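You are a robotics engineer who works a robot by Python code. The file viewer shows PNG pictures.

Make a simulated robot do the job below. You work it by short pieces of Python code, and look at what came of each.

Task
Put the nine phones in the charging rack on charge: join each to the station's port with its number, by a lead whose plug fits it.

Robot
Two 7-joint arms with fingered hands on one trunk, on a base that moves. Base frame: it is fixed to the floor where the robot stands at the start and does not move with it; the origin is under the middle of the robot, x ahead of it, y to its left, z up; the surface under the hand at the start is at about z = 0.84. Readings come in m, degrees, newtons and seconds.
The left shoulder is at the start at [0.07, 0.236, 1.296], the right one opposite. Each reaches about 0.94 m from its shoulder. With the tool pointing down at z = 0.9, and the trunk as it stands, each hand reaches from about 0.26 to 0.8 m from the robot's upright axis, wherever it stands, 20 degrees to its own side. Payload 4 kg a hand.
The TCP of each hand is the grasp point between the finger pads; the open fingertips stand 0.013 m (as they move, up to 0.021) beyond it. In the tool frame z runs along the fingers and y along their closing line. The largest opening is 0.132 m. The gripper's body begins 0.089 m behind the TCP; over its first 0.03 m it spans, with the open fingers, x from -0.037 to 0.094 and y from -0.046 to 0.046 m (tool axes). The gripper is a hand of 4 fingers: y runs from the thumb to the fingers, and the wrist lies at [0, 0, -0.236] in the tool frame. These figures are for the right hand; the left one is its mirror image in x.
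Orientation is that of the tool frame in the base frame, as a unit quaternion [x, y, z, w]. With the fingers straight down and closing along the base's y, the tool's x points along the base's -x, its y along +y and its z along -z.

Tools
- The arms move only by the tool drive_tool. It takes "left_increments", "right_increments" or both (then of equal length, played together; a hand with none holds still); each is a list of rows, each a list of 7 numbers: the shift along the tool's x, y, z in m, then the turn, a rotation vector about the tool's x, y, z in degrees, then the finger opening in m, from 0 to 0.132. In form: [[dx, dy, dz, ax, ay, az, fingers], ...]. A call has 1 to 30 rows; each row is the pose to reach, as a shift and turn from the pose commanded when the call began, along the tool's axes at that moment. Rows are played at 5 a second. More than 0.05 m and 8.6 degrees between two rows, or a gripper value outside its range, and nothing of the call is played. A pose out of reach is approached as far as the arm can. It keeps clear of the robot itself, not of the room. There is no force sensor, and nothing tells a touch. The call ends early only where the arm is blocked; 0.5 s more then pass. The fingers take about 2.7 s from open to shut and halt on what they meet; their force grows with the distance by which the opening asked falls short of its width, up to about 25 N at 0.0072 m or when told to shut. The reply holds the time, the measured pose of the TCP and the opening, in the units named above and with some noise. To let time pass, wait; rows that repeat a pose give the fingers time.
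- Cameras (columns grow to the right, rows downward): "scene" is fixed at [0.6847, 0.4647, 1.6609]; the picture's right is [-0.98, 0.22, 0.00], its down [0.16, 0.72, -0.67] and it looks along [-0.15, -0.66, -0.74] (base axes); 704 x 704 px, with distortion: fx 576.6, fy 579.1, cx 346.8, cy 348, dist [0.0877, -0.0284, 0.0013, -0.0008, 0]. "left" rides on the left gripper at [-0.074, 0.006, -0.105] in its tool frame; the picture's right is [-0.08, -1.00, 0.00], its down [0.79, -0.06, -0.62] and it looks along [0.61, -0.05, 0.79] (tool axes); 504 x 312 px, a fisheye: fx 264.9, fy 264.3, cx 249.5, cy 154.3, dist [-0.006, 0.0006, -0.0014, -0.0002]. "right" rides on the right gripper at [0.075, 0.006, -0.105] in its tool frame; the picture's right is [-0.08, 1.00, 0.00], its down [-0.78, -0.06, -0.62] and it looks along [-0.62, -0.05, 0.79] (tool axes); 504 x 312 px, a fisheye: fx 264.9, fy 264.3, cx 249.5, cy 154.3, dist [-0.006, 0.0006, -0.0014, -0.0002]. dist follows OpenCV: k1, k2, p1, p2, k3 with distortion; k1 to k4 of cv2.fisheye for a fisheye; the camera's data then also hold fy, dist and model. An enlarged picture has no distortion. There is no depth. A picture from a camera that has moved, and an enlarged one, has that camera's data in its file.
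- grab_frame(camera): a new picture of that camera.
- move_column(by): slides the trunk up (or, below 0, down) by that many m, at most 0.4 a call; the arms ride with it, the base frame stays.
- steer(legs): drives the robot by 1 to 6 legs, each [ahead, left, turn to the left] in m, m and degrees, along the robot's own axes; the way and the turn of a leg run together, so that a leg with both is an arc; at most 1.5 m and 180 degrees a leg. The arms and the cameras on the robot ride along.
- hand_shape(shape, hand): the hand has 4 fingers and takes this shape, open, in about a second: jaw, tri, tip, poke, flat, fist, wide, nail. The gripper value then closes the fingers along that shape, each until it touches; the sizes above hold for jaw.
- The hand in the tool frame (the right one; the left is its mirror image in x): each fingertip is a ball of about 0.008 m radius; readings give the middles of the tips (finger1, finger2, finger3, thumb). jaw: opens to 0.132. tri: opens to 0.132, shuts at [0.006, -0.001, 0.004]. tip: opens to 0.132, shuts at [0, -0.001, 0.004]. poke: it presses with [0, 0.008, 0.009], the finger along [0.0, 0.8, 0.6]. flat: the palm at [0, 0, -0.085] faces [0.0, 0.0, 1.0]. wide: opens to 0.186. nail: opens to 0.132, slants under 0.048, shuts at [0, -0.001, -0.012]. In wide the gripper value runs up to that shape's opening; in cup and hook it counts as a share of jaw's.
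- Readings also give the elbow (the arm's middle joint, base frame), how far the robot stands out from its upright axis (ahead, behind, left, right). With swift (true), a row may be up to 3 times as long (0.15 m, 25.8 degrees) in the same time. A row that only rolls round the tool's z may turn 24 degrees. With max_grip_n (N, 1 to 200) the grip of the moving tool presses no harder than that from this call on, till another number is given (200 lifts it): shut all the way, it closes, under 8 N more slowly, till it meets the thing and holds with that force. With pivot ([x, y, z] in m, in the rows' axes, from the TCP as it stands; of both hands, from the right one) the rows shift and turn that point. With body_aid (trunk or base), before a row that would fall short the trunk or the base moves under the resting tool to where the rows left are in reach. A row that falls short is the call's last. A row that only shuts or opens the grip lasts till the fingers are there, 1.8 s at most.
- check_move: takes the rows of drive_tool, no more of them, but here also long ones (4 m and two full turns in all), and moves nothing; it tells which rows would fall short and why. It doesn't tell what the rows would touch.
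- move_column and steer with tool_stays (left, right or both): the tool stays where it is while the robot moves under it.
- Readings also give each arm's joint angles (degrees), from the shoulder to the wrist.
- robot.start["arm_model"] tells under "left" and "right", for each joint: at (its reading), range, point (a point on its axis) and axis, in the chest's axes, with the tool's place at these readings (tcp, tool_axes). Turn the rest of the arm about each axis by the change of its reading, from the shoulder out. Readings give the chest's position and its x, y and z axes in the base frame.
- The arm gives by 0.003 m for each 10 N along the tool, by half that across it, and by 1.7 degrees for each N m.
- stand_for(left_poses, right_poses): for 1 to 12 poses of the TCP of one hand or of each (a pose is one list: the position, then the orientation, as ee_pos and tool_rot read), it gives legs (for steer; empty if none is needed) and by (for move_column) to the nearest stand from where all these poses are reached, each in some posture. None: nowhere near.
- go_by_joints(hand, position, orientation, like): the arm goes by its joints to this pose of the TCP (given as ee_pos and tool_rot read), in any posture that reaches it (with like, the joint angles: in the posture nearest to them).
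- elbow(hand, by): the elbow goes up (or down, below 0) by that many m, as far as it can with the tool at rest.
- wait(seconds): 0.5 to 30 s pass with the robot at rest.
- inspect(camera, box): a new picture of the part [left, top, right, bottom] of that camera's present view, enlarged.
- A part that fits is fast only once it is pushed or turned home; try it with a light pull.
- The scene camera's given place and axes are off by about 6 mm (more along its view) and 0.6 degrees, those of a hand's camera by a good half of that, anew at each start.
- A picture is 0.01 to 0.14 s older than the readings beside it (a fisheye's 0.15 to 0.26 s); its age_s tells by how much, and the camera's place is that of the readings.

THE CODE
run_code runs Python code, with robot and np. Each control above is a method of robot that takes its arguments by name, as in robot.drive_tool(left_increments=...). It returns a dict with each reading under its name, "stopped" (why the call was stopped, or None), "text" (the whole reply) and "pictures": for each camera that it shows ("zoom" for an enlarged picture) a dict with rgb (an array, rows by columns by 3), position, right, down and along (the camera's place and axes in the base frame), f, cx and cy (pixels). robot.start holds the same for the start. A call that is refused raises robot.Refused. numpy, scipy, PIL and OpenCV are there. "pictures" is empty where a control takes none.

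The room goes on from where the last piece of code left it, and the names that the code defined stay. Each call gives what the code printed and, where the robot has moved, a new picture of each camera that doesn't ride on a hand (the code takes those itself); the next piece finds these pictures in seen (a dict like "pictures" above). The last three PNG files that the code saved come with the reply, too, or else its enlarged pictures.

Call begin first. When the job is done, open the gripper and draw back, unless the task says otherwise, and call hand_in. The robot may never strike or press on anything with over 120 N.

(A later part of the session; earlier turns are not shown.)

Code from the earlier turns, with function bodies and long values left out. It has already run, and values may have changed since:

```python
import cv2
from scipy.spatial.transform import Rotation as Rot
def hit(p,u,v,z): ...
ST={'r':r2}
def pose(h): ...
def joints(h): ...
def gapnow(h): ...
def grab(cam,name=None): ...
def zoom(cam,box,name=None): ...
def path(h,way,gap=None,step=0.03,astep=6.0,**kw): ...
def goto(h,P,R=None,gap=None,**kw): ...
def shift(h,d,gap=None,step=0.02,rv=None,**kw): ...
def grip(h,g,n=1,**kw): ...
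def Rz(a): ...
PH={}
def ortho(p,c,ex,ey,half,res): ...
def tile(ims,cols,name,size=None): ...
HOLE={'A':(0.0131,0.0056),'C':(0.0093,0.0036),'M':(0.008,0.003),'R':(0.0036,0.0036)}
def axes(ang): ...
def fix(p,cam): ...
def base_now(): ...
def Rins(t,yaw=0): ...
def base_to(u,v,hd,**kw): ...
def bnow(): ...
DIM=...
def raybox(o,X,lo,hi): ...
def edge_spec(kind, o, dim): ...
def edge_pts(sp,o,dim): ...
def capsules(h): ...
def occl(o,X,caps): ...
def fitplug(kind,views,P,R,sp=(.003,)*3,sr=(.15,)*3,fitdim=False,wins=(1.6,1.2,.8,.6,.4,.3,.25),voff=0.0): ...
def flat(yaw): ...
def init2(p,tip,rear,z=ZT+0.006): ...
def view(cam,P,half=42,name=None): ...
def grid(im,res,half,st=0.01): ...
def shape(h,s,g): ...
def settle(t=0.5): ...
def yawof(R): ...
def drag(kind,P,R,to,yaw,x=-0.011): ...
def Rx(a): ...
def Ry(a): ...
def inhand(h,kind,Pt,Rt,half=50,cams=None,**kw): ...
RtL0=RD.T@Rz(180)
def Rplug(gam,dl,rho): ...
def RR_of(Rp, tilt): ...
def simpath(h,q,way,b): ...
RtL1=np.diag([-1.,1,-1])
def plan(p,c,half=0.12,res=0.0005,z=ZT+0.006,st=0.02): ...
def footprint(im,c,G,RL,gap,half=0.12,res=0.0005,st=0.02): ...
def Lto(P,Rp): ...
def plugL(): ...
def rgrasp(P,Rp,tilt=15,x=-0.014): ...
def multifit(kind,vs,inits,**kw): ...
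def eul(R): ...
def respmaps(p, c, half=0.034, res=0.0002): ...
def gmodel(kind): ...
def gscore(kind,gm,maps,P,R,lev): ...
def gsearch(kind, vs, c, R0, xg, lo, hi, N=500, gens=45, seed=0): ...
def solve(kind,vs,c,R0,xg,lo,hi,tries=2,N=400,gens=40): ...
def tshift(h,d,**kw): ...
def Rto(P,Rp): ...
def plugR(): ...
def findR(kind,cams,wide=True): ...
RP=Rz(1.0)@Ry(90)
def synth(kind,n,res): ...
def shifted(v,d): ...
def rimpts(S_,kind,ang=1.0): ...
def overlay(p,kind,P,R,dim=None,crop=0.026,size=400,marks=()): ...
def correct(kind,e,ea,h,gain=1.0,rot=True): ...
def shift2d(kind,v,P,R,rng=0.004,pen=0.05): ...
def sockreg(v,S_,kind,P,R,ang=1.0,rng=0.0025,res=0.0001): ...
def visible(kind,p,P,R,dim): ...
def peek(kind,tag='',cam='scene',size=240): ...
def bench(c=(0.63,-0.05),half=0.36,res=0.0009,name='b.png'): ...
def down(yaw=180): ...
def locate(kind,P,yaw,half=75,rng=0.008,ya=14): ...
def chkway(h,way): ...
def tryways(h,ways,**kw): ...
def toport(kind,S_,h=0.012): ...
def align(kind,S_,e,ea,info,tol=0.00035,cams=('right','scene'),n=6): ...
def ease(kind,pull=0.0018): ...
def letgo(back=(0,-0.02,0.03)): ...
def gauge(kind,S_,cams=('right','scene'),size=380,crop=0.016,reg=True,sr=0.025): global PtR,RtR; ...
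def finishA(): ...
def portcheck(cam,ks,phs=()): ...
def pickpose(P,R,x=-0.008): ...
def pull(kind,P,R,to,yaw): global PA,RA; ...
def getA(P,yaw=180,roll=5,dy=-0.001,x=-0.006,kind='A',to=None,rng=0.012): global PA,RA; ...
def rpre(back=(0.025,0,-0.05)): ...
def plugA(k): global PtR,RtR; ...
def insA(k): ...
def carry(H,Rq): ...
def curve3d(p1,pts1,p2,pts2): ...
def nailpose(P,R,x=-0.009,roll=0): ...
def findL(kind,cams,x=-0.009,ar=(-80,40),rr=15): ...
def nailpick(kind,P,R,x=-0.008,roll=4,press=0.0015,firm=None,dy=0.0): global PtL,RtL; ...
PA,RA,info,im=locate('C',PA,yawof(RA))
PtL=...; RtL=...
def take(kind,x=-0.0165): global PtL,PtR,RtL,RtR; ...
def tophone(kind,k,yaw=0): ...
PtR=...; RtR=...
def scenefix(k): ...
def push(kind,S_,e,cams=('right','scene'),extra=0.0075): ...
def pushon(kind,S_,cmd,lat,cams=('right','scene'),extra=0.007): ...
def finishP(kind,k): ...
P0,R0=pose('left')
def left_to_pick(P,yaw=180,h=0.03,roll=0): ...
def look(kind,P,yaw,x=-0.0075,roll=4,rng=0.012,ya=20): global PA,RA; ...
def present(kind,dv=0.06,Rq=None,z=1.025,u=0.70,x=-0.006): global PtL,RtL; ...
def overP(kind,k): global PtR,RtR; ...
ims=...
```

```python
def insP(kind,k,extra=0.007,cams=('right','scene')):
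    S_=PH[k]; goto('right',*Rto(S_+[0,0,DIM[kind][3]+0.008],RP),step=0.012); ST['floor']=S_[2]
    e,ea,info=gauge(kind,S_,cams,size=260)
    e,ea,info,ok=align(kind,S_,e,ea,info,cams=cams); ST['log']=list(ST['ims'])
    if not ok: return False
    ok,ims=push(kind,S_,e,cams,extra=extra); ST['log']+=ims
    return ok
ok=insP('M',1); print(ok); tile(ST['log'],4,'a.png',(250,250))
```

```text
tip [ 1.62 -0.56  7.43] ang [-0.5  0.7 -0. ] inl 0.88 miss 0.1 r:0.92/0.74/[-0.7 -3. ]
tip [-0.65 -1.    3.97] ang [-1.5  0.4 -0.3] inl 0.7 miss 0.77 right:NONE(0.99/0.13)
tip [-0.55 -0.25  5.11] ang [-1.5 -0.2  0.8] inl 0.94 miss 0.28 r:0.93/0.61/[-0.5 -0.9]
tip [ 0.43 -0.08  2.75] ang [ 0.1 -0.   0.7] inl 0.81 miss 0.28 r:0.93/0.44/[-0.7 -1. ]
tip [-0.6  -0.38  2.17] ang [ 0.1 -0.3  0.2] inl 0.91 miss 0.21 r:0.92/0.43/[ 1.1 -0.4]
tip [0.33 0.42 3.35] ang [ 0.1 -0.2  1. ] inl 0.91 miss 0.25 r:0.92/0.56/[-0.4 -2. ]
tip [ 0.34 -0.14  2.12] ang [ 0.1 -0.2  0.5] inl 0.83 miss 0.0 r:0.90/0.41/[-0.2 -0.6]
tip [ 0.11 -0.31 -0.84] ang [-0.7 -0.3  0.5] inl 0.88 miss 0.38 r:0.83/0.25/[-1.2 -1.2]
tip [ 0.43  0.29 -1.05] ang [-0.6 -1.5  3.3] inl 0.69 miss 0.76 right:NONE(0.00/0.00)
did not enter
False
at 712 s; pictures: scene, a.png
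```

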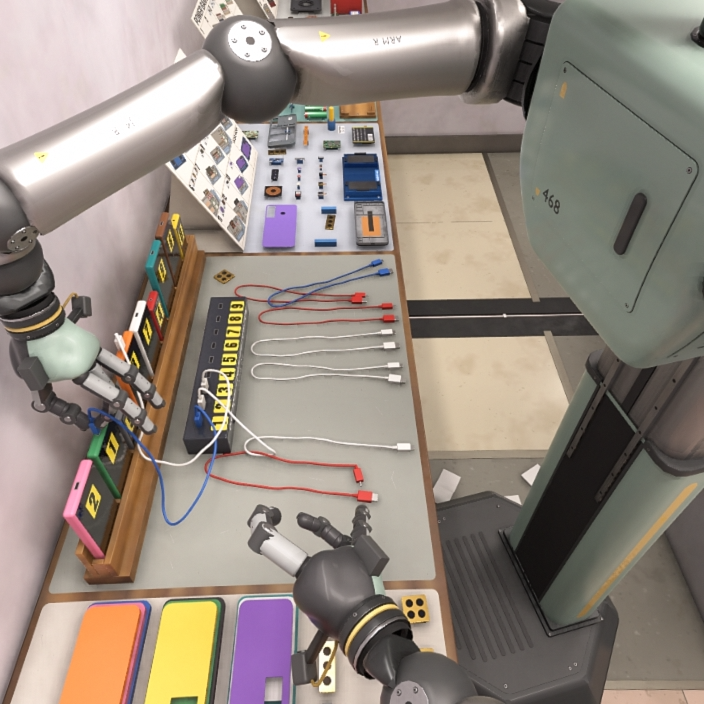

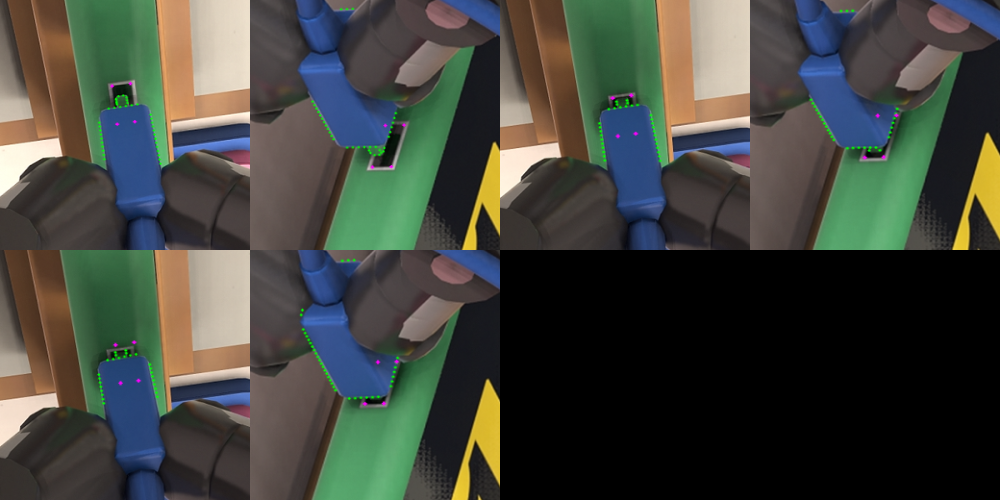

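```python
def sockreg(v,S_,kind,P,R,ang=1.0,rng=0.0025,res=0.0001,prior=(-0.0003,-0.001)):
    ex,ey=axes(ang); w,h=HOLE[kind]; n=int((w/2+0.0012+rng)/res); k=int(rng/res)
    im=ortho(v,S_,ex,ey,n*res,res); g=im.min(2).astype(np.float32); n=g.shape[0]//2
    m=np.ones(g.shape,np.uint8); o=v['position']
    if P is not None:
        L,W,T,l,w_,t=DIM[kind]
        for lo,hi in(([-L,-W/2+.0002,-T/2+.0002],[-.0003,W/2-.0002,T/2-.0002]),([0,-w_/2,-t/2],[l,w_/2,t/2])):
            C=np.array([[a,b,c] for a in(lo[0],hi[0]) for b in(lo[1],hi[1]) for c in(lo[2],hi[2])])@R.T+P; C[:,2]=np.maximum(C[:,2],S_[2])
            Q=o+(C-o)*((S_[2]-o[2])/(C[:,2]-o[2]))[:,None]-S_
            cv2.fillConvexPoly(m,cv2.convexHull(np.rint(np.stack([Q@ex,Q@ey],1)/res+n).astype(np.int32)),0)
        m=cv2.erode(m,np.ones((5,5)))
    T_,d=synth(kind,n+k,res); Wt=((d<(0.0011 if kind=='A' else 0.00045))&(d>-0.0007)).astype(np.float32); m=m.astype(np.float32)
    cc=lambda A,B:cv2.matchTemplate(A,B,cv2.TM_CCORR)
    N=cc(Wt,m)+1e-6; g=g/255; st=cc(Wt*T_,m); sgm=cc(Wt,m*g); cov=cc(Wt*T_,m*g)-st*sgm/N
    ncc=cov/np.sqrt(np.maximum((cc(Wt*T_*T_,m)-st**2/N)*(cc(Wt,m*g*g)-sgm**2/N),1e-3)); fr=N/Wt.sum()
    I,J=np.meshgrid(np.arange(2*k+1),np.arange(2*k+1)); D=((k-I)[...,None]*ex+(k-J)[...,None]*ey)[...,:2]*res
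    pr=np.exp(-0.5*(((D-np.array(prior))/[0.0022,0.0028])**2).sum(2)) if P is not None else 1
    sc=np.where(np.isfinite(ncc)&(fr>0.08),cov*np.minimum(np.abs(ncc),1)**3*pr,-1); sc[:3]=sc[-3:]=-1; sc[:,:3]=sc[:,-3:]=-1
    j,i=np.unravel_index(sc.argmax(),ncc.shape)
    dj,di=np.unravel_index(ncc[j-2:j+3,i-2:i+3].argmax(),(5,5)); j+=dj-2; i+=di-2; sc=ncc
    pk=lambda a,b,c:np.clip(0.5*(a-c)/(a-2*b+c-1e-9),-1,1)
    x=k-i-pk(*sc[j,i-1:i+2]); y=k-j-pk(*sc[j-1:j+2,i])
    return ex*x*res+ey*y*res,float(sc[j,i]),float(fr[j,i])
FRMIN=0.13
e,ea,info=gauge('M',PH[1],size=400); tile(ST['ims'],2,'a.png'); print(ST['push'])
```

```text
tip [-0.15 -0.35  1.51] ang [-1.4 -1.2  1.7] inl 0.7 miss 0.68 r:0.84/0.18/[-0.7  2.3]
(np.float64(-0.0055000000000000005), array([ 0.0004, -0.0004,  0.    ]))
at 713 s; pictures: scene, a.png
```

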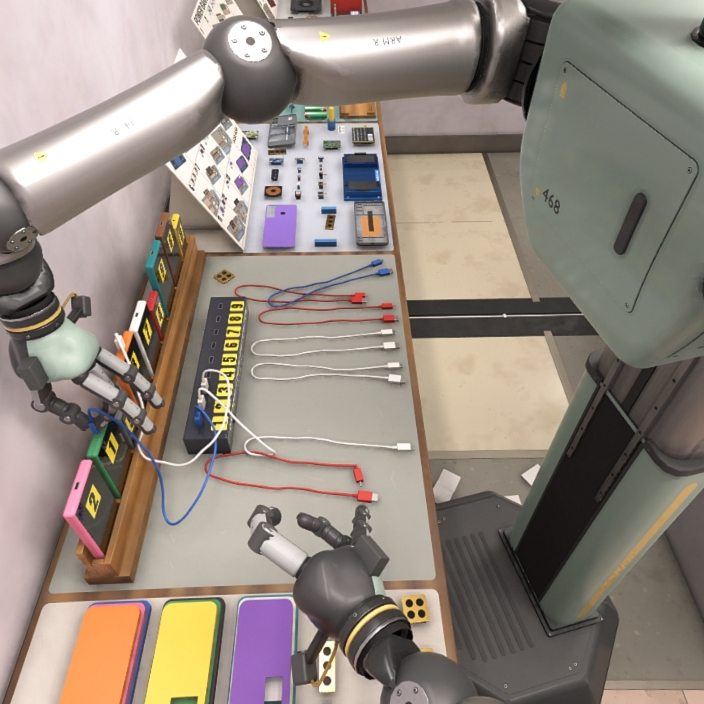

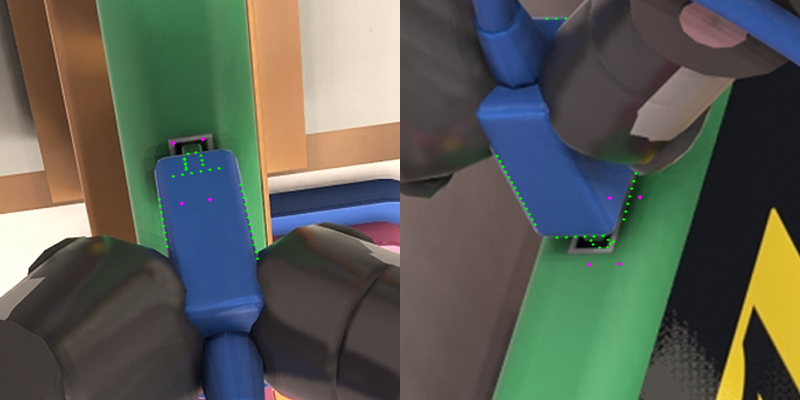

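```python
cmd,lat=ST['push']
shift('right',lat+[0,0,cmd-0.003],step=0.002)
ok,ims=pushon('M',PH[1],cmd,lat); print(ok); tile(ims,4,'a.png',(250,250))
def push(kind,S_,e,cams=('right','scene'),extra=0.0075):
    l=DIM[kind][3]; cmd=e[2]; lat=np.zeros(3); zt=pose('right')[1][:,2]*[1,1,0]; ims=[]; ST['S']=S_; ST['floor']=S_[2]
    d=np.array([-e[0]*0.4,-e[1]*0.4,-e[2]-0.0025]); inside=False; ST['entered']=False
    for i in range(9):
        shift('right',d,step=0.002); cmd+=d[2]; lat+=d*[1,1,0]*(i>0); ST['push']=(cmd,lat.copy())
        e,ea,info=gauge(kind,S_,cams,size=260); ims+=ST['ims']
        inside=inside or e[2]<-0.0021 or (e[2]<-0.19*l and np.abs(e[:2]).max()<0.0005 and info['ok'])
        if not inside and cmd<-0.005: print('not sure it entered; holding'); return False,ims
        ST['entered']=inside
        if np.abs(ea[:2]).max()>7: print('leans'); return False,ims
        if cmd<-(l+extra)+0.0003: break
        dz=min(0.003,cmd+l+extra); g=(e-ST['plug'][1][:,0]*(l+0.0165)*(1 if inside else 0))*[1,1,0]
        fb=-np.clip(g,-0.0012,0.0012)*(0.9 if info['ok'] else 0.2)
        d=np.array([0,0,-dz])-2.6*zt*dz*(0.5 if e[2]>-l+0.001 else 1)+fb
    print('cmd',round(cmd*1000,1),'lat',(lat*1000).round(1)); return e[2]<-l+0.0013,ims
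```

```text
tip [ 0.32 -0.38 -1.56] ang [-2.1 -1.   1.3] inl 0.98 miss 0.11 r:0.86/0.25/[-0.5 -0.5]
tip [ 0.15 -0.66 -2.61] ang [-1.3 -0.2  0.5] inl 0.86 miss 0.16 r:0.68/0.16/[ 0.8 -1.6]
tip [ 0.6  -0.9  -5.37] ang [-1.  -0.3 -0.4] inl 0.93 miss 0.26 right:NONE(0.57/0.47)
tip [ 0.65 -0.81 -5.23] ang [-0.4  0.2 -1.6] inl 0.84 miss 0.18 right:NONE(0.55/0.33)
cmd -12.5 lat [ 1.4 -2.2  0. ]
True
at 718 s; pictures: scene, a.png
```

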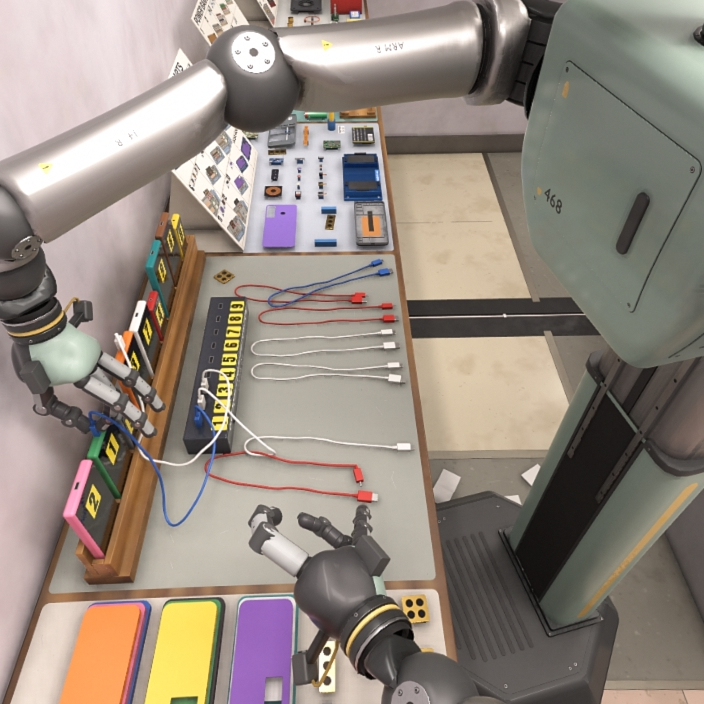

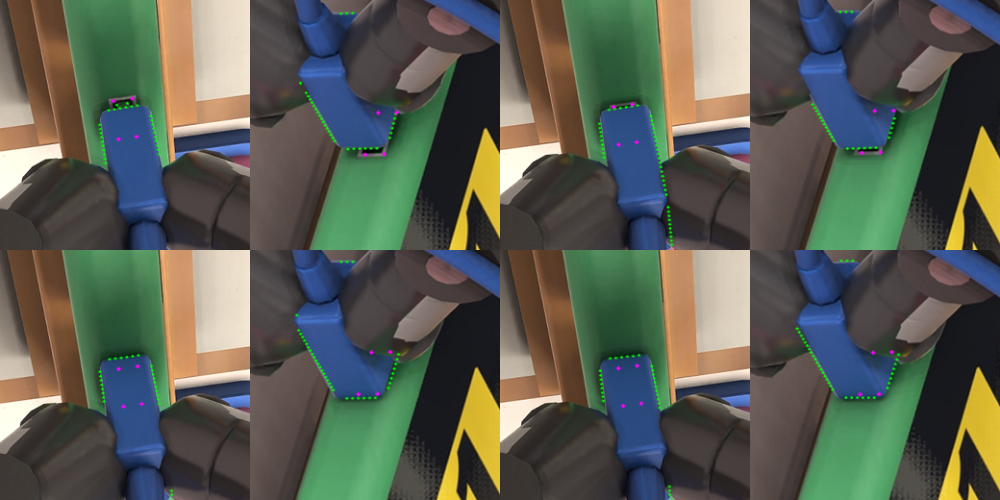

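```python
def finishP(kind,k,side=0.025):
    cmd,lat=ST['push']; l=DIM[kind][3]
    shift('right',-lat+[0,0,-l-cmd-0.001],step=0.003); grip('right',0.022,2); ST['floor']=None
    shift('right',[0,-side,0.014],step=0.008); shift('right',[0,-0.006,0.03],step=0.012); settle()
    a=view('right',PH[k]+[0,0,0.008],42); b=view('scene',PH[k]+[0,0,0.008],30)
    P0=pose('right')[0]; shift('right',[-0.005,-0.01,max(0.02,1.135-P0[2])],step=0.025)
    path('right',[([0.73,base_now()[1]-0.2,1.135],Rins(15,40))])
    return [a['rgb'],b['rgb']]
def leftpark():
    P0,R0=pose('left'); tryways('left',[[([0.62,max(0.4,base_now()[1]+0.4) if base_now()[1]>-0.1 else base_now()[1]+0.5,1.1],R0)]])
ims=finishP('M',1); leftpark()
tile(ims,2,'a.png',(330,330)); z=zoom('scene',[60,320,420,580],'b.png'); v=bench(name='c.png')
```

```text
at 730 s; pictures: scene, a.png, b.png, c.png
```

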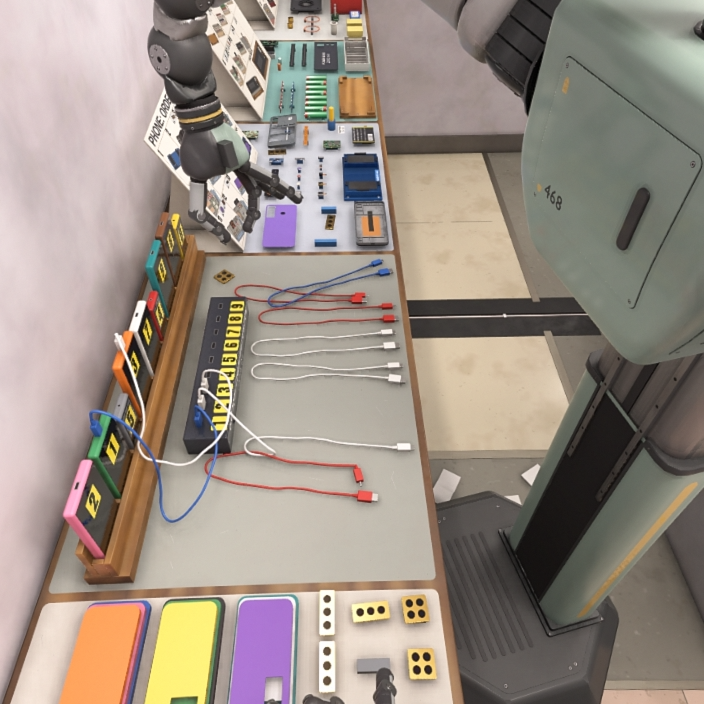

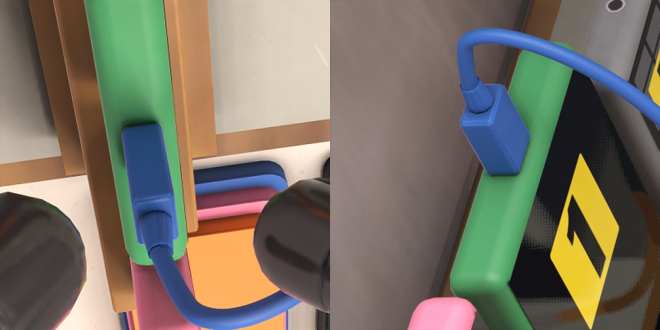

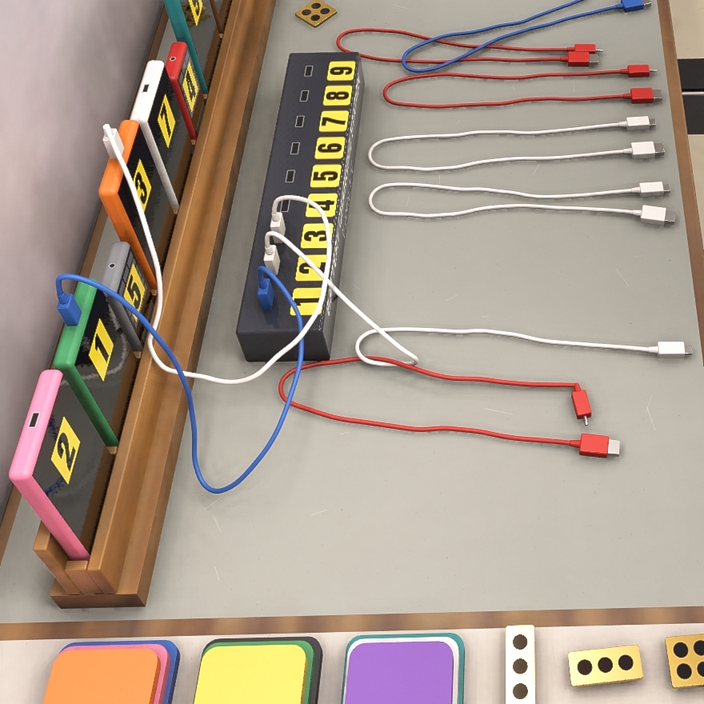

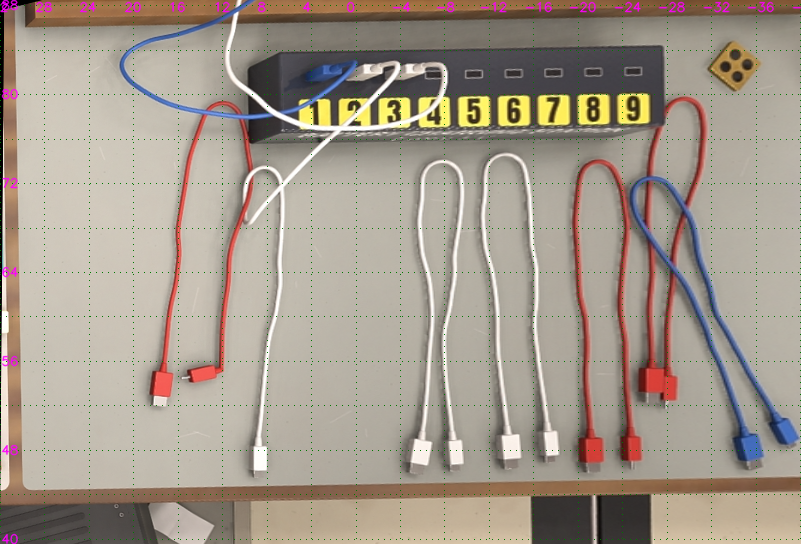

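```python
base_to(0.2,0.05,12)
info=look('C',[0.462,0.085,0.8435],180)
```

```text
loc [0.4628 0.0863 0.8435] 179.5 19.5 109 0.96
[  80.1    3.5 -118.6  116.9  -63.1  -22.4   98.1]
at 742 s; pictures: scene, a.png
```

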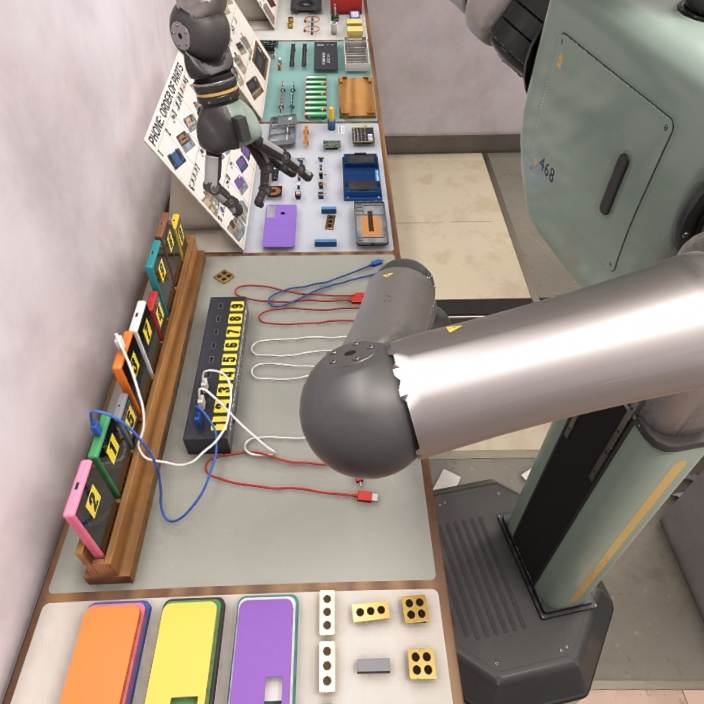

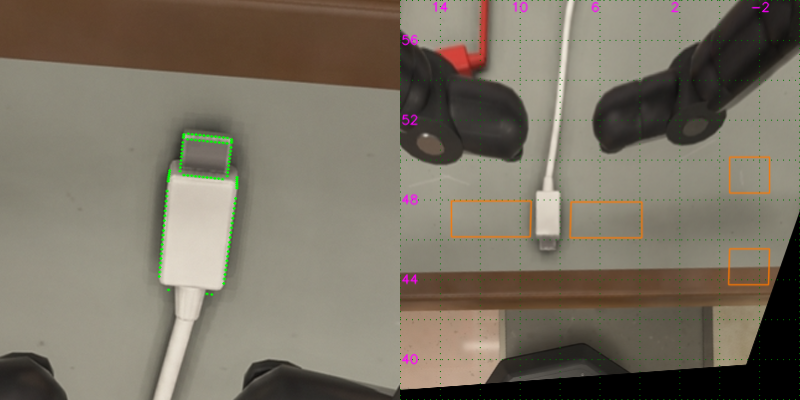

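```python
def present(kind,dv=0.06,Rq=None,z=1.025,u=0.70,x=-0.006):
    global PtL,RtL
    H=np.array([u,base_now()[1]+dv,z]); Rq=Rplug(50,40,70) if Rq is None else Rq; ST['pres']=False
    if not carry(H,Rq): return []
    if gapnow('left')<DIM[kind][1]-0.0105: print('lost',gapnow('left')); return []
    if not rpre(): return []
    R0=RtL
    PtL,RtL,ims,info=findL(kind,['left','right','scene'],x=x,ar=(-65,40))
    if info['inl']>0.65 and Rot.from_matrix(R0.T@RtL).magnitude()>0.35:
        P,Rp=plugL(); Rm=Rp@Rot.from_rotvec(0.45*Rot.from_matrix(Rp.T@Rq).as_rotvec()).as_matrix()
        tshift('right',[0.01,0,-0.01]); tryways('left',[[Lto(H,Rm)]]); rpre()
        PtL,RtL,ims,info=findL(kind,['left','right','scene'],x=x,ar=(-75,50))
    print(joints('left'),joints('right')); ST['pres']=info['inl']>0.72 and info['s']>12
    return ims
def tophone(kind,k,base=None):
    S_=PH[k]; shift('left',[-0.03,0.09,0.0],step=0.035); P,Rp=plugR(); zt=1.025+0.06
    if not tryways('right',[[Rto([0.73,P[1],max(P[2],zt)],Rplug(26,62,35)),Rto([0.76,P[1]+np.clip(S_[1]-P[1],-0.06,0.03),zt],RP)]],step=0.025,astep=7): return False
    if base: base_to(*base)
    return tryways('right',[[Rto([0.81,S_[1],zt],RP),Rto([S_[0],S_[1],zt-0.01],RP),Rto(S_+[0,0,0.035],RP)]],step=0.02,astep=7)
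def overP(kind,k,base=None):
    global PtR,RtR
    ST['floor']=None; ims=take(kind,-0.0172); ST['log']=ims
    if not(ST['took'] and tophone(kind,k,base)): return False
    PtR,RtR,im,info=findR(kind,['right','scene'],wide=False); ST['log']=ims[:2]+im; print(joints('right'))
    return info['inl']>0.6
ims,info=nailpick('C',PA,RA,x=-0.007,roll=2)
if gapnow('left')>0.003: ims+=present('C',dv=0.1,z=1.07,u=0.71,x=-0.007)
tile(ims,4,'a.png',(250,250))
if ST['pres']:
    print(overP('C',2,(0.2,0.19,15))); tile(ST['log'],4,'b.png',(250,250))
```

```text
pick gap 0.0072 0.0054 0.0054 dz [ 0.0028  0.0004 -0.0001] seen [-0.   0.4  0. ]
in left [-10.4  -2.8  -3.5] [-4.1 -1.8  0.6] score 11.8 78 0.9 gap 0.0053
in left [-9.9 -0.9 -7.6] [  0.8 -58.1  -1.4] score 18.7 160 0.9 gap 0.0046
in left [-9.7 -2.1 -6.9] [ 18.7 -60.6 -16.8] score 28.3 280 0.78 gap 0.0049
[  67.6   42.9 -116.1   90.8   30.4   39.5  -65.6] [  96.5   58.3 -120.6  116.3   -8.4   12.6 -155.5]
take err [2.3 1.5 0.2]
right gap 0.0032 0.0034
in right [ 2.7 -1.3 22.5] [ 0.8 -5.2  1.6] score 30.9 246 0.84 [[0.5, -0.2, -0.6], [-0.5, 0.2, 0.6], [0.0, -0.0, -0.1]]
in right [ 1.8 -3.6 21.9] [ 0.4 -6.   1.4] score 16.7 96 0.98 [[0.0, 0.0, -0.0], [0.0, -0.1, 0.0]]
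[ 102.4    6.9 -125.6   46.6  -69.7   39.7  -33.8]
True
at 790 s; pictures: scene, a.png, b.png
```

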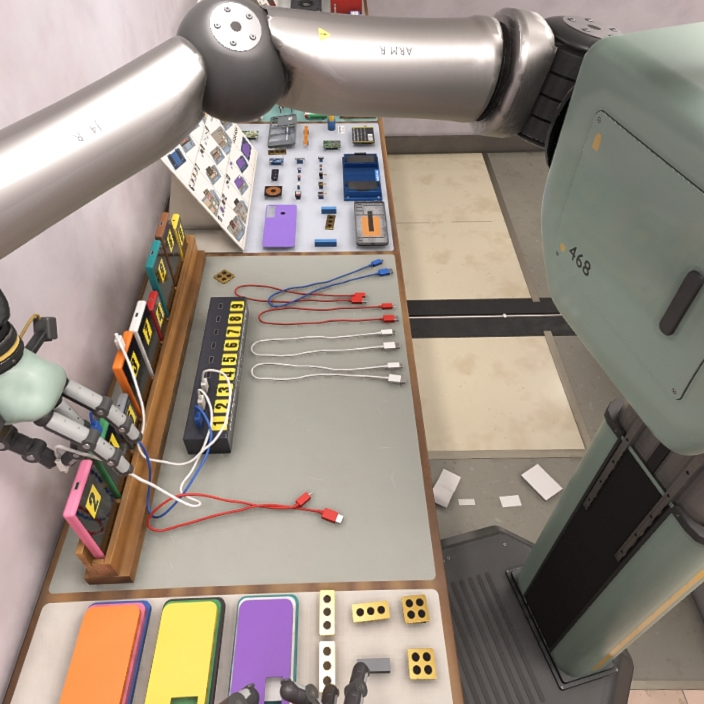

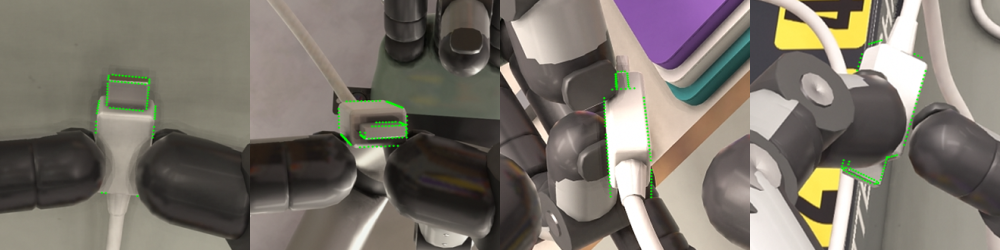

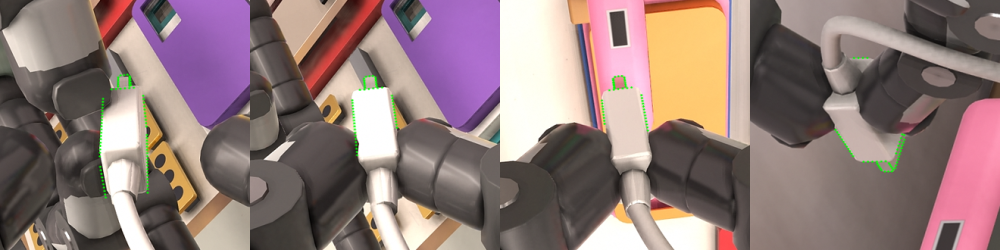

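```python
ok=insP('C',2); print(ok); tile(ST['log'],4,'a.png',(250,250))
```

```text
tip [-1.14 -0.28  8.52] ang [-0.2 -0.3 -0. ] inl 0.98 miss 0.13 r:0.93/0.81/[-1.4 -1.3]
tip [1.09 0.19 4.14] ang [-0.1 -0.  -0.5] inl 0.99 miss 0.07 r:0.91/0.56/[-1.1 -1.3]
tip [-0.31 -0.67  3.28] ang [-0.2 -0.  -0.4] inl 0.98 miss 0.03 r:0.89/0.47/[-0.5 -1.5]
tip [-0.18  0.3   3.33] ang [ 0.2 -0.1 -0.2] inl 0.88 miss 0.03 r:0.87/0.52/[-1.9 -2.3]
tip [-0.21  0.37 -1.16] ang [-0.9 -0.7  0.5] inl 0.96 miss 0.37 r:0.75/0.39/[-1.5 -2.9]
tip [ 0.1   0.03 -2.63] ang [-0.3 -1.1 -0.1] inl 0.98 miss 0.35 r:0.77/0.29/[-1.5 -1.2]
tip [ 2.02 -0.48 -6.35] ang [-0.3 -1.6 -0.6] inl 0.8 miss 0.84 r:0.65/0.25/[-1.6 -1. ]
tip [ 2.42 -0.78 -7.15] ang [-0.6 -1.1 -0.6] inl 1.0 miss 0.09 right:NONE(0.50/0.23)
tip [ 1.72 -0.77 -7.08] ang [-0.1 -1.1 -0.7] inl 0.95 miss 0.2 right:NONE(0.48/0.48)
cmd -13.5 lat [ 2.3 -2.6  0. ]
True
at 807 s; pictures: scene, a.png
```

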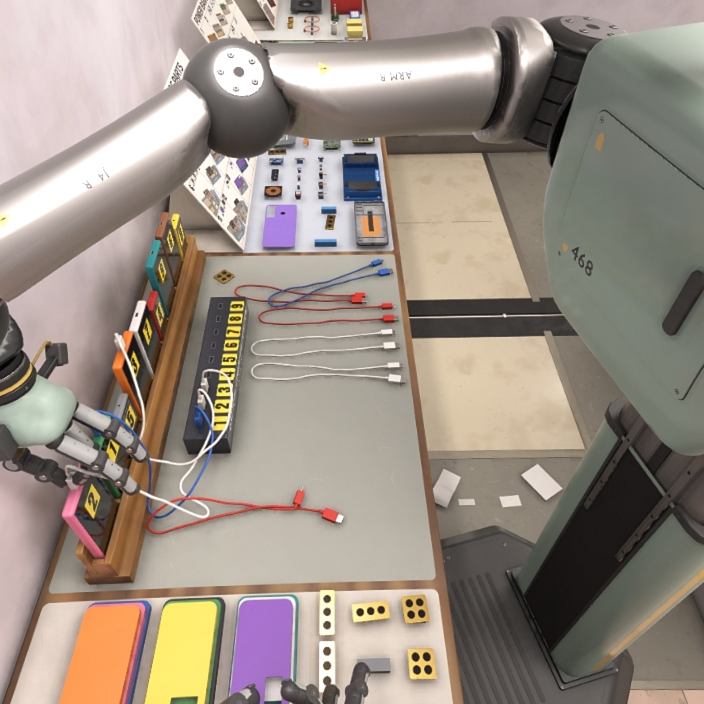

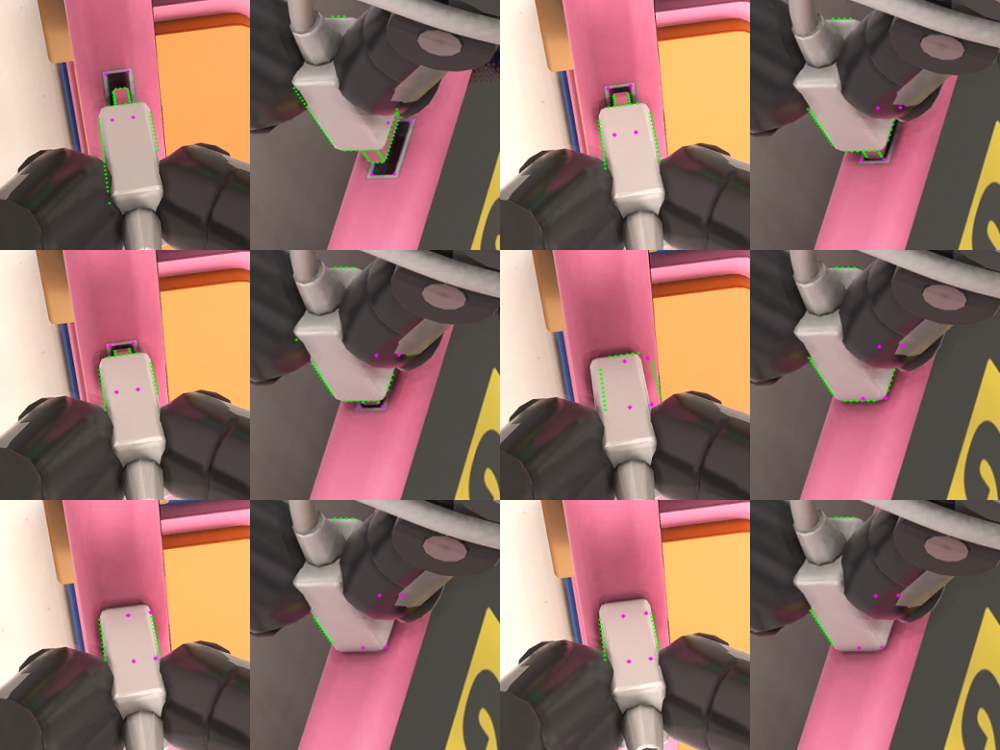

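```python
ims=finishP('C',2,side=0.018); leftpark()
tile(ims,2,'a.png',(330,330)); z=zoom('scene',[60,340,360,580],'b.png'); z=zoom('scene',[135,460,245,550],'c.png')
```

```text
at 818 s; pictures: scene, a.png, b.png, c.png
```

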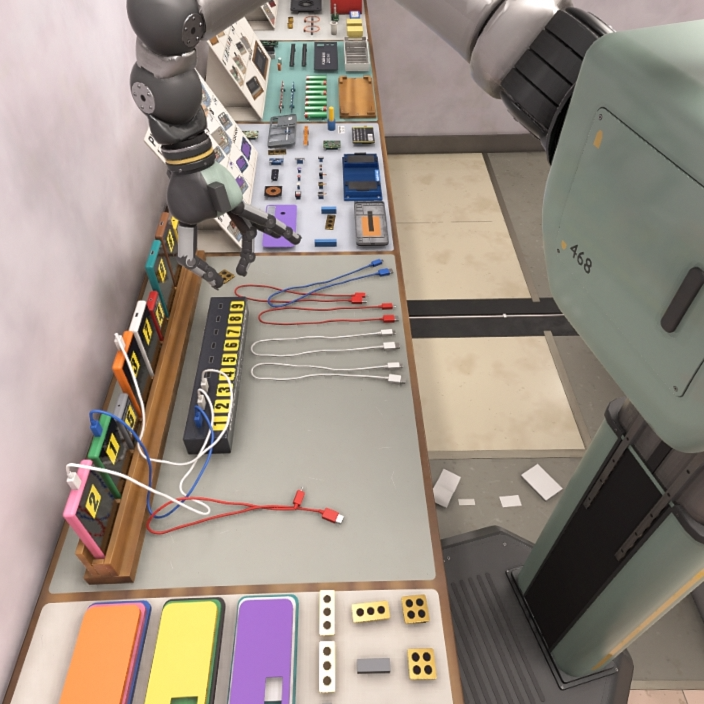

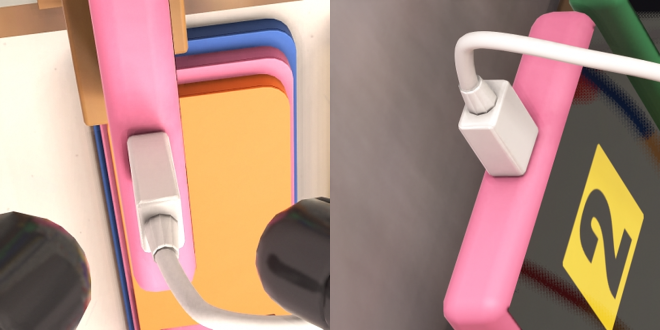

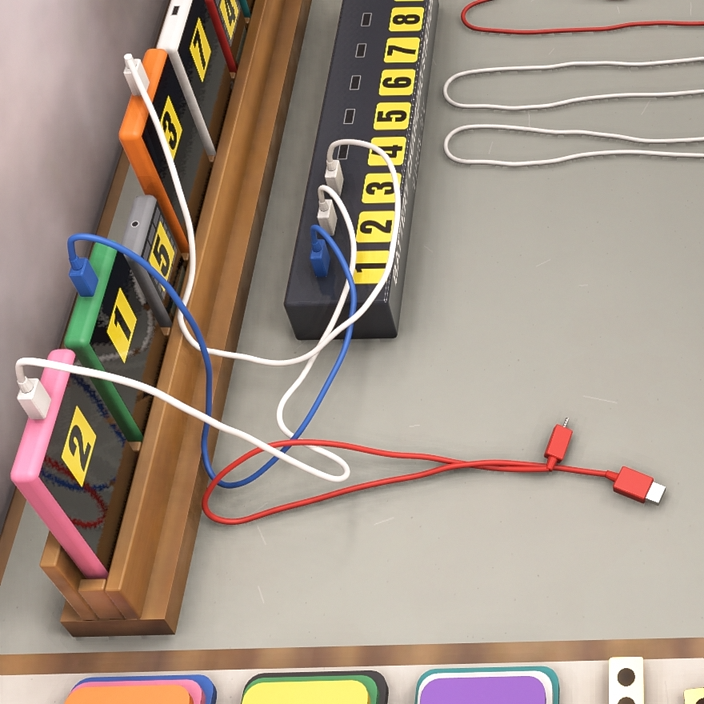

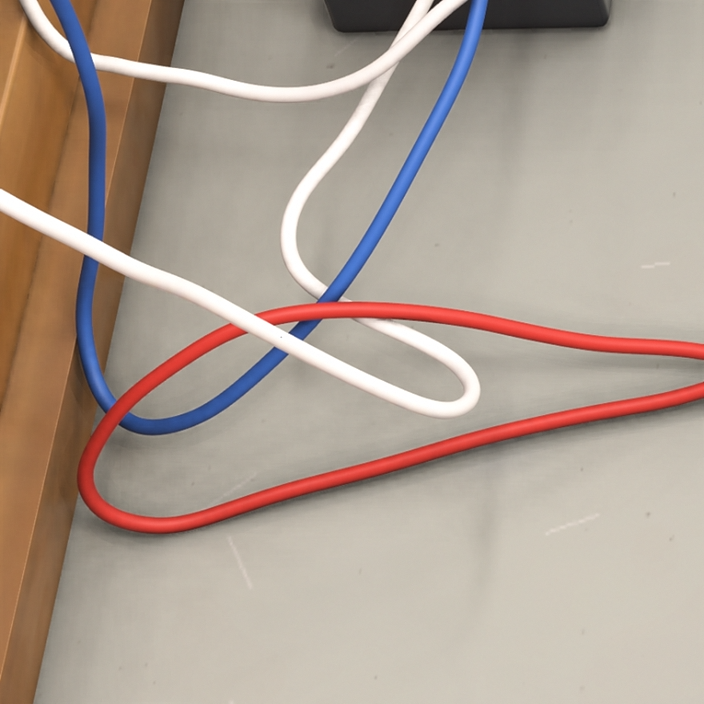

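```python
S=fix(grab('scene'),'scene'); a=hit(S,301,491,0.845); b=hit(S,298,502,0.845); print(a,b,hit(S,337,518,0.845))
base_to(0.2,0.07,15); RTN=RtL0
yw=np.degrees(np.arctan2(*(a-b)[[1,0]]))%360; print(yw)
def left_to_pick(P,yaw=180,h=0.03,roll=0):
    G,RL=nailpose(np.array(P),Rz(yaw),roll=roll); P0,R0=pose('left'); bv=base_now()[1]; ways=[]; hy=yawof(RL@RtL1); hy=hy-360 if hy>280 else hy
    end=[(np.array([G[0]+0.01,G[1],0.96]),RL),(G+[0,0,h],RL)]
    if R0[2,2]>-0.9:
        for u,dv in((0.64,0.1),(0.68,0.05),(0.62,0.2)):
            if joints('left')[6]<0: ways.append([(np.array([u,bv+dv,1.05]),Rplug(85,20,35)@RtL1.T),(np.array([u-0.05,(bv+dv+G[1])/2,1.0]),down(min(120,(hy+90)/2)))]+end)
            else: ways.append([(np.array([u,bv+dv,1.05]),Rplug(15,20,35)@RtL0.T),(np.array([u-0.05,(bv+dv+G[1])/2,1.0]),down(165))]+end)
    elif np.linalg.norm(P0[:2]-G[:2])>0.03: ways=[([(np.array([P0[0],P0[1],0.95]),R0)] if P0[2]<0.93 else [])+end]
    else: ways=[end[1:]]
    return tryways('left',ways,step=0.035,astep=7.5)
info=look('R',a,yw)
print(fitplug('R',ST['vs'],PA,RA,sp=(.002,.002,.0003),sr=(.02,.02,.05),fitdim=True,wins=(.8,.5,.35,.25))[2])
```

```text
[0.6381 0.1651 0.845 ] [0.6418 0.1833 0.845 ] [0.582  0.2097 0.845 ]
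258.5274421019627
loc [0.6358 0.1637 0.8435] 248.5 11.1 83 0.43
[  88.7    0.4 -123.9   86.8  -57.7    4.1  -30. ]
{'n': 85, 'inl': 0.68, 'dim': array([0.0218, 0.0131, 0.0084, 0.0074, 0.0001, 0.0024]), 'off': array([[ 0., -0.,  0.]]), 'sd': array([0.0003, 0.0001, 0.0003, 0.0178, 0.0196, 0.0049])}
at 828 s; pictures: scene, a.png
```

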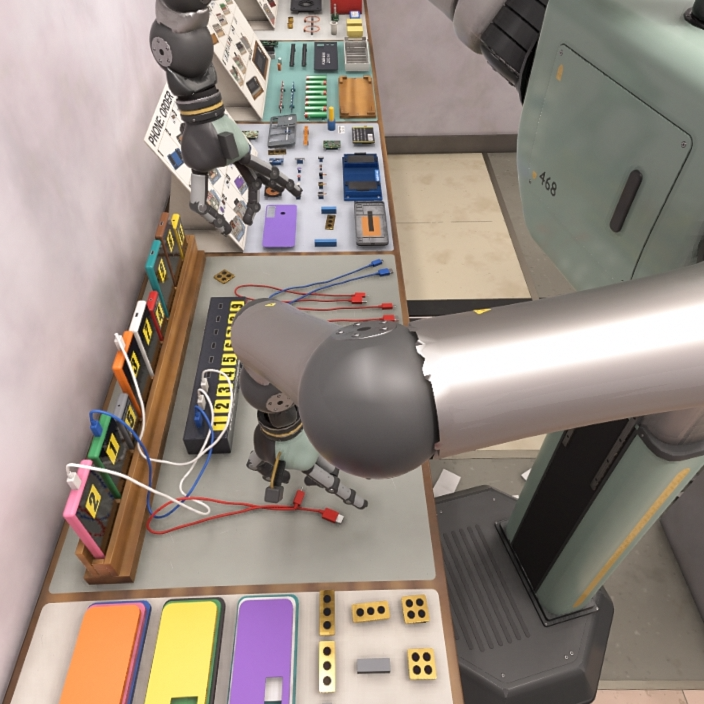

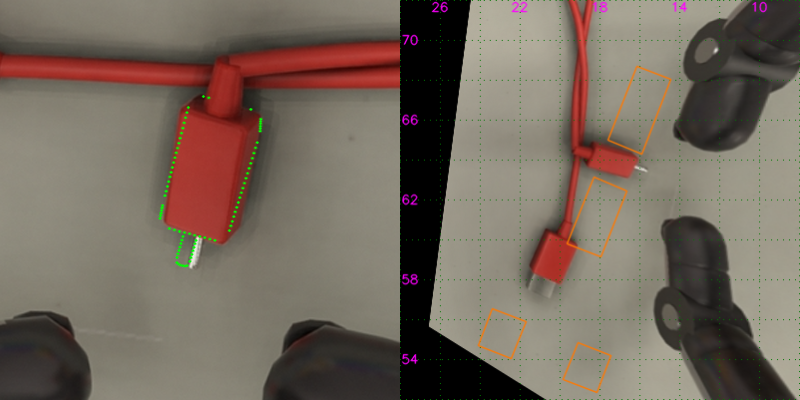

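```python
DIM['R']=np.array([22,12,8,7.8,2.0,2.0])/1000
vs=[view('left',PA+RA@[-0.008,0,0],45),view('scene',PA+RA@[-0.008,0,0],30)]
c=PA+RA@[-0.01,0,0]+[0,0,0.001]
P,R,info=solve('R',vs,c,Rz(255),-0.01,[-.003,-.003,-.002,-45,-15,-12],[.003,.003,.003,45,15,12]); print(P,eul(R),info)
P,R,info=fitplug('R',vs,P,R,voff=0.0006,sp=(.001,)*3,sr=(.03,)*3,fitdim=True,wins=(.6,.4,.3,.25)); print(P,eul(R),info)
tile([overlay(v,'R',P+o,R,info['dim'],size=480,crop=0.022) for v,o in zip(vs,info['off'])],2,'a.png')
```

```text
[0.6373 0.163  0.843 ] [  20.8    2.1 -105.7] {'n': 169, 'inl': 0.88, 'dim': array([0.022 , 0.012 , 0.008 , 0.0078, 0.002 , 0.002 ]), 'off': array([[-0.0001, -0.    ,  0.0001],
       [ 0.0011,  0.0017, -0.0008]]), 'sd': array([0.0005, 0.0004, 0.0007, 0.0147, 0.0142, 0.0047]), 's': np.float64(30.405904196763593)}
[0.6373 0.1629 0.8431] [  20.8    1.3 -106. ] {'n': 169, 'inl': 0.84, 'dim': array([0.0222, 0.012 , 0.0081, 0.0078, 0.0011, 0.002 ]), 'off': array([[-0.0002,  0.0001, -0.    ],
       [ 0.0002, -0.0001,  0.0001]]), 'sd': array([0.0006, 0.0004, 0.0008, 0.0216, 0.0211, 0.0064])}
at 828 s; pictures: a.png
```

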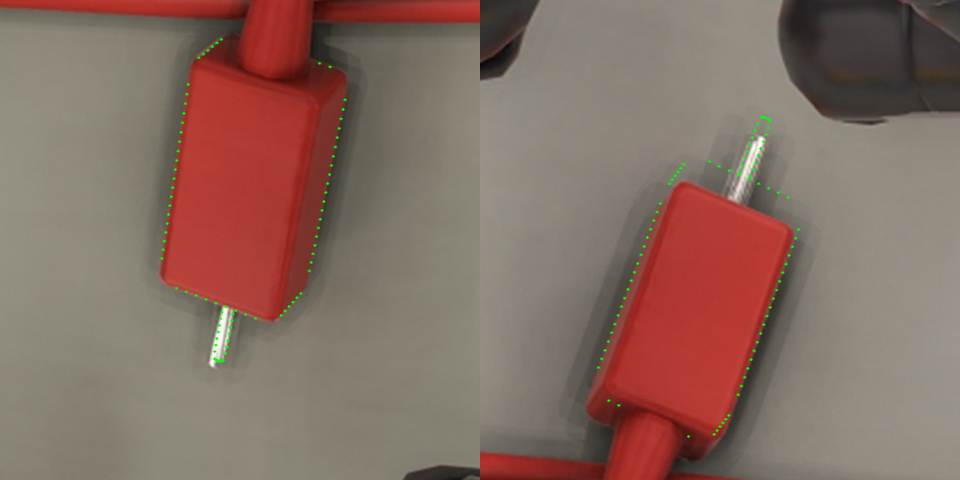

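```python
DIM['R']=np.array([22,12,8,8.2,2.0,2.0])/1000
PA=np.array([0.6373,0.1640,0.8435]); RA=Rz(254); grip('left',0.022)
ims,info=nailpick('R',PA,RA@Rx(20),x=-0.0075,roll=2)
PtL,RtL,im2,info=findL('R',['left','scene'],x=-0.0075,ar=(-30,30),rr=50)
tile(ims+im2,3,'a.png')
```

```text
pick gap 0.0077 0.007 0.007 dz [ 0.0016 -0.0007 -0.0006] seen [0.3 0.4 0. ]
in left [ 8.8 -0.6  2.6] [ 8.4 -2.2 -1.6] score 13.1 68 0.76 gap 0.007
in left [ 5.3 -1.4 -1.2] [14.   3.3 -0.7] score 25.2 125 0.86 gap 0.006
at 835 s; pictures: scene, a.png
```

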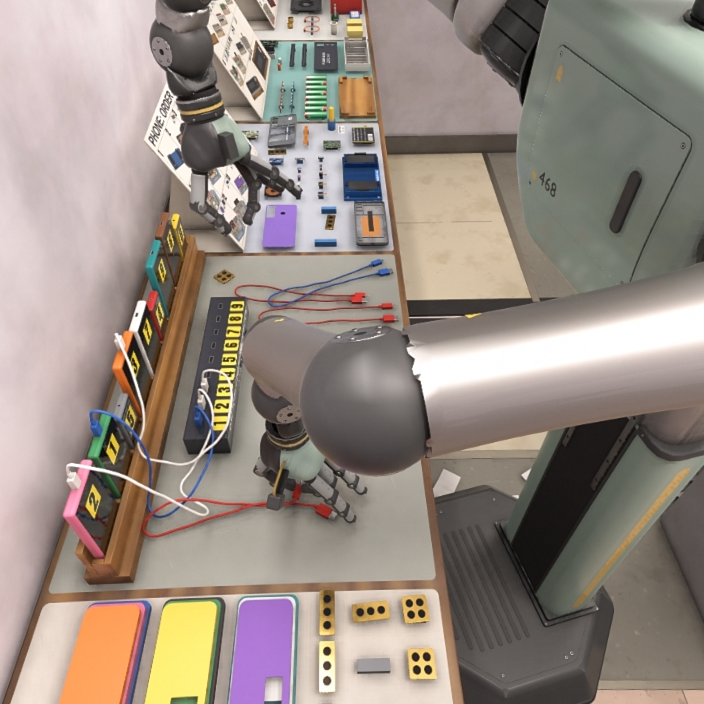

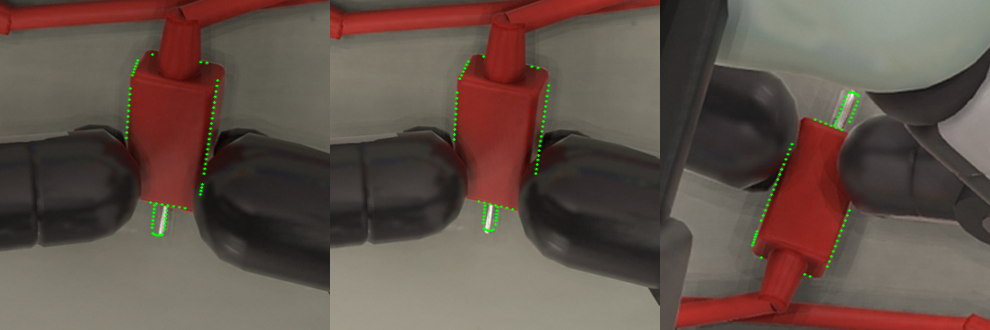

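```python
TILT=2
RtR0=RR_of(np.eye(3),TILT).T
H=np.array([0.70,0.15,1.07]); Rq=Rplug(45,45,70); P,Rp=plugL()
ok=tryways('left',[[Lto(P+[0.01,0.03,0.08],Rp),Lto([0.67,0.2,1.02],Rz(300)),Lto([0.69,0.17,1.06],Rplug(5,20,30)),Lto(H,Rq)]],astep=7.5)
print(ok,gapnow('left'),joints('left'))
if ok and gapnow('left')>0.002:
    print(rpre()); PtL,RtL,ims,info=findL('R',['left','right','scene'],x=-0.0065,ar=(-50,50),rr=35); tile(ims,3,'a.png')
p=grab('right','b.png')
```

```text
NO WAY left left hand would fall short: row 10 (row 10: the arm would meet the robot's body; short by 0.002 m and 69.0 degrees; another posture of the arm reaches the last pose; with body_aid the robot looks for a place from which the rows are in reach)
left fingertips at the last pose, as now bent (base frame): [[0.757, 0.009, 1.149], [0.715, 0.007, 1.082], [0.785, 0.034, 1.121], [0.698, 0.002, 1.065]]
False 0.006 [  86.4   -1.7 -127.2   85.   -53.9    0.8  -33.4]
at 835 s; pictures: scene, b.png
```

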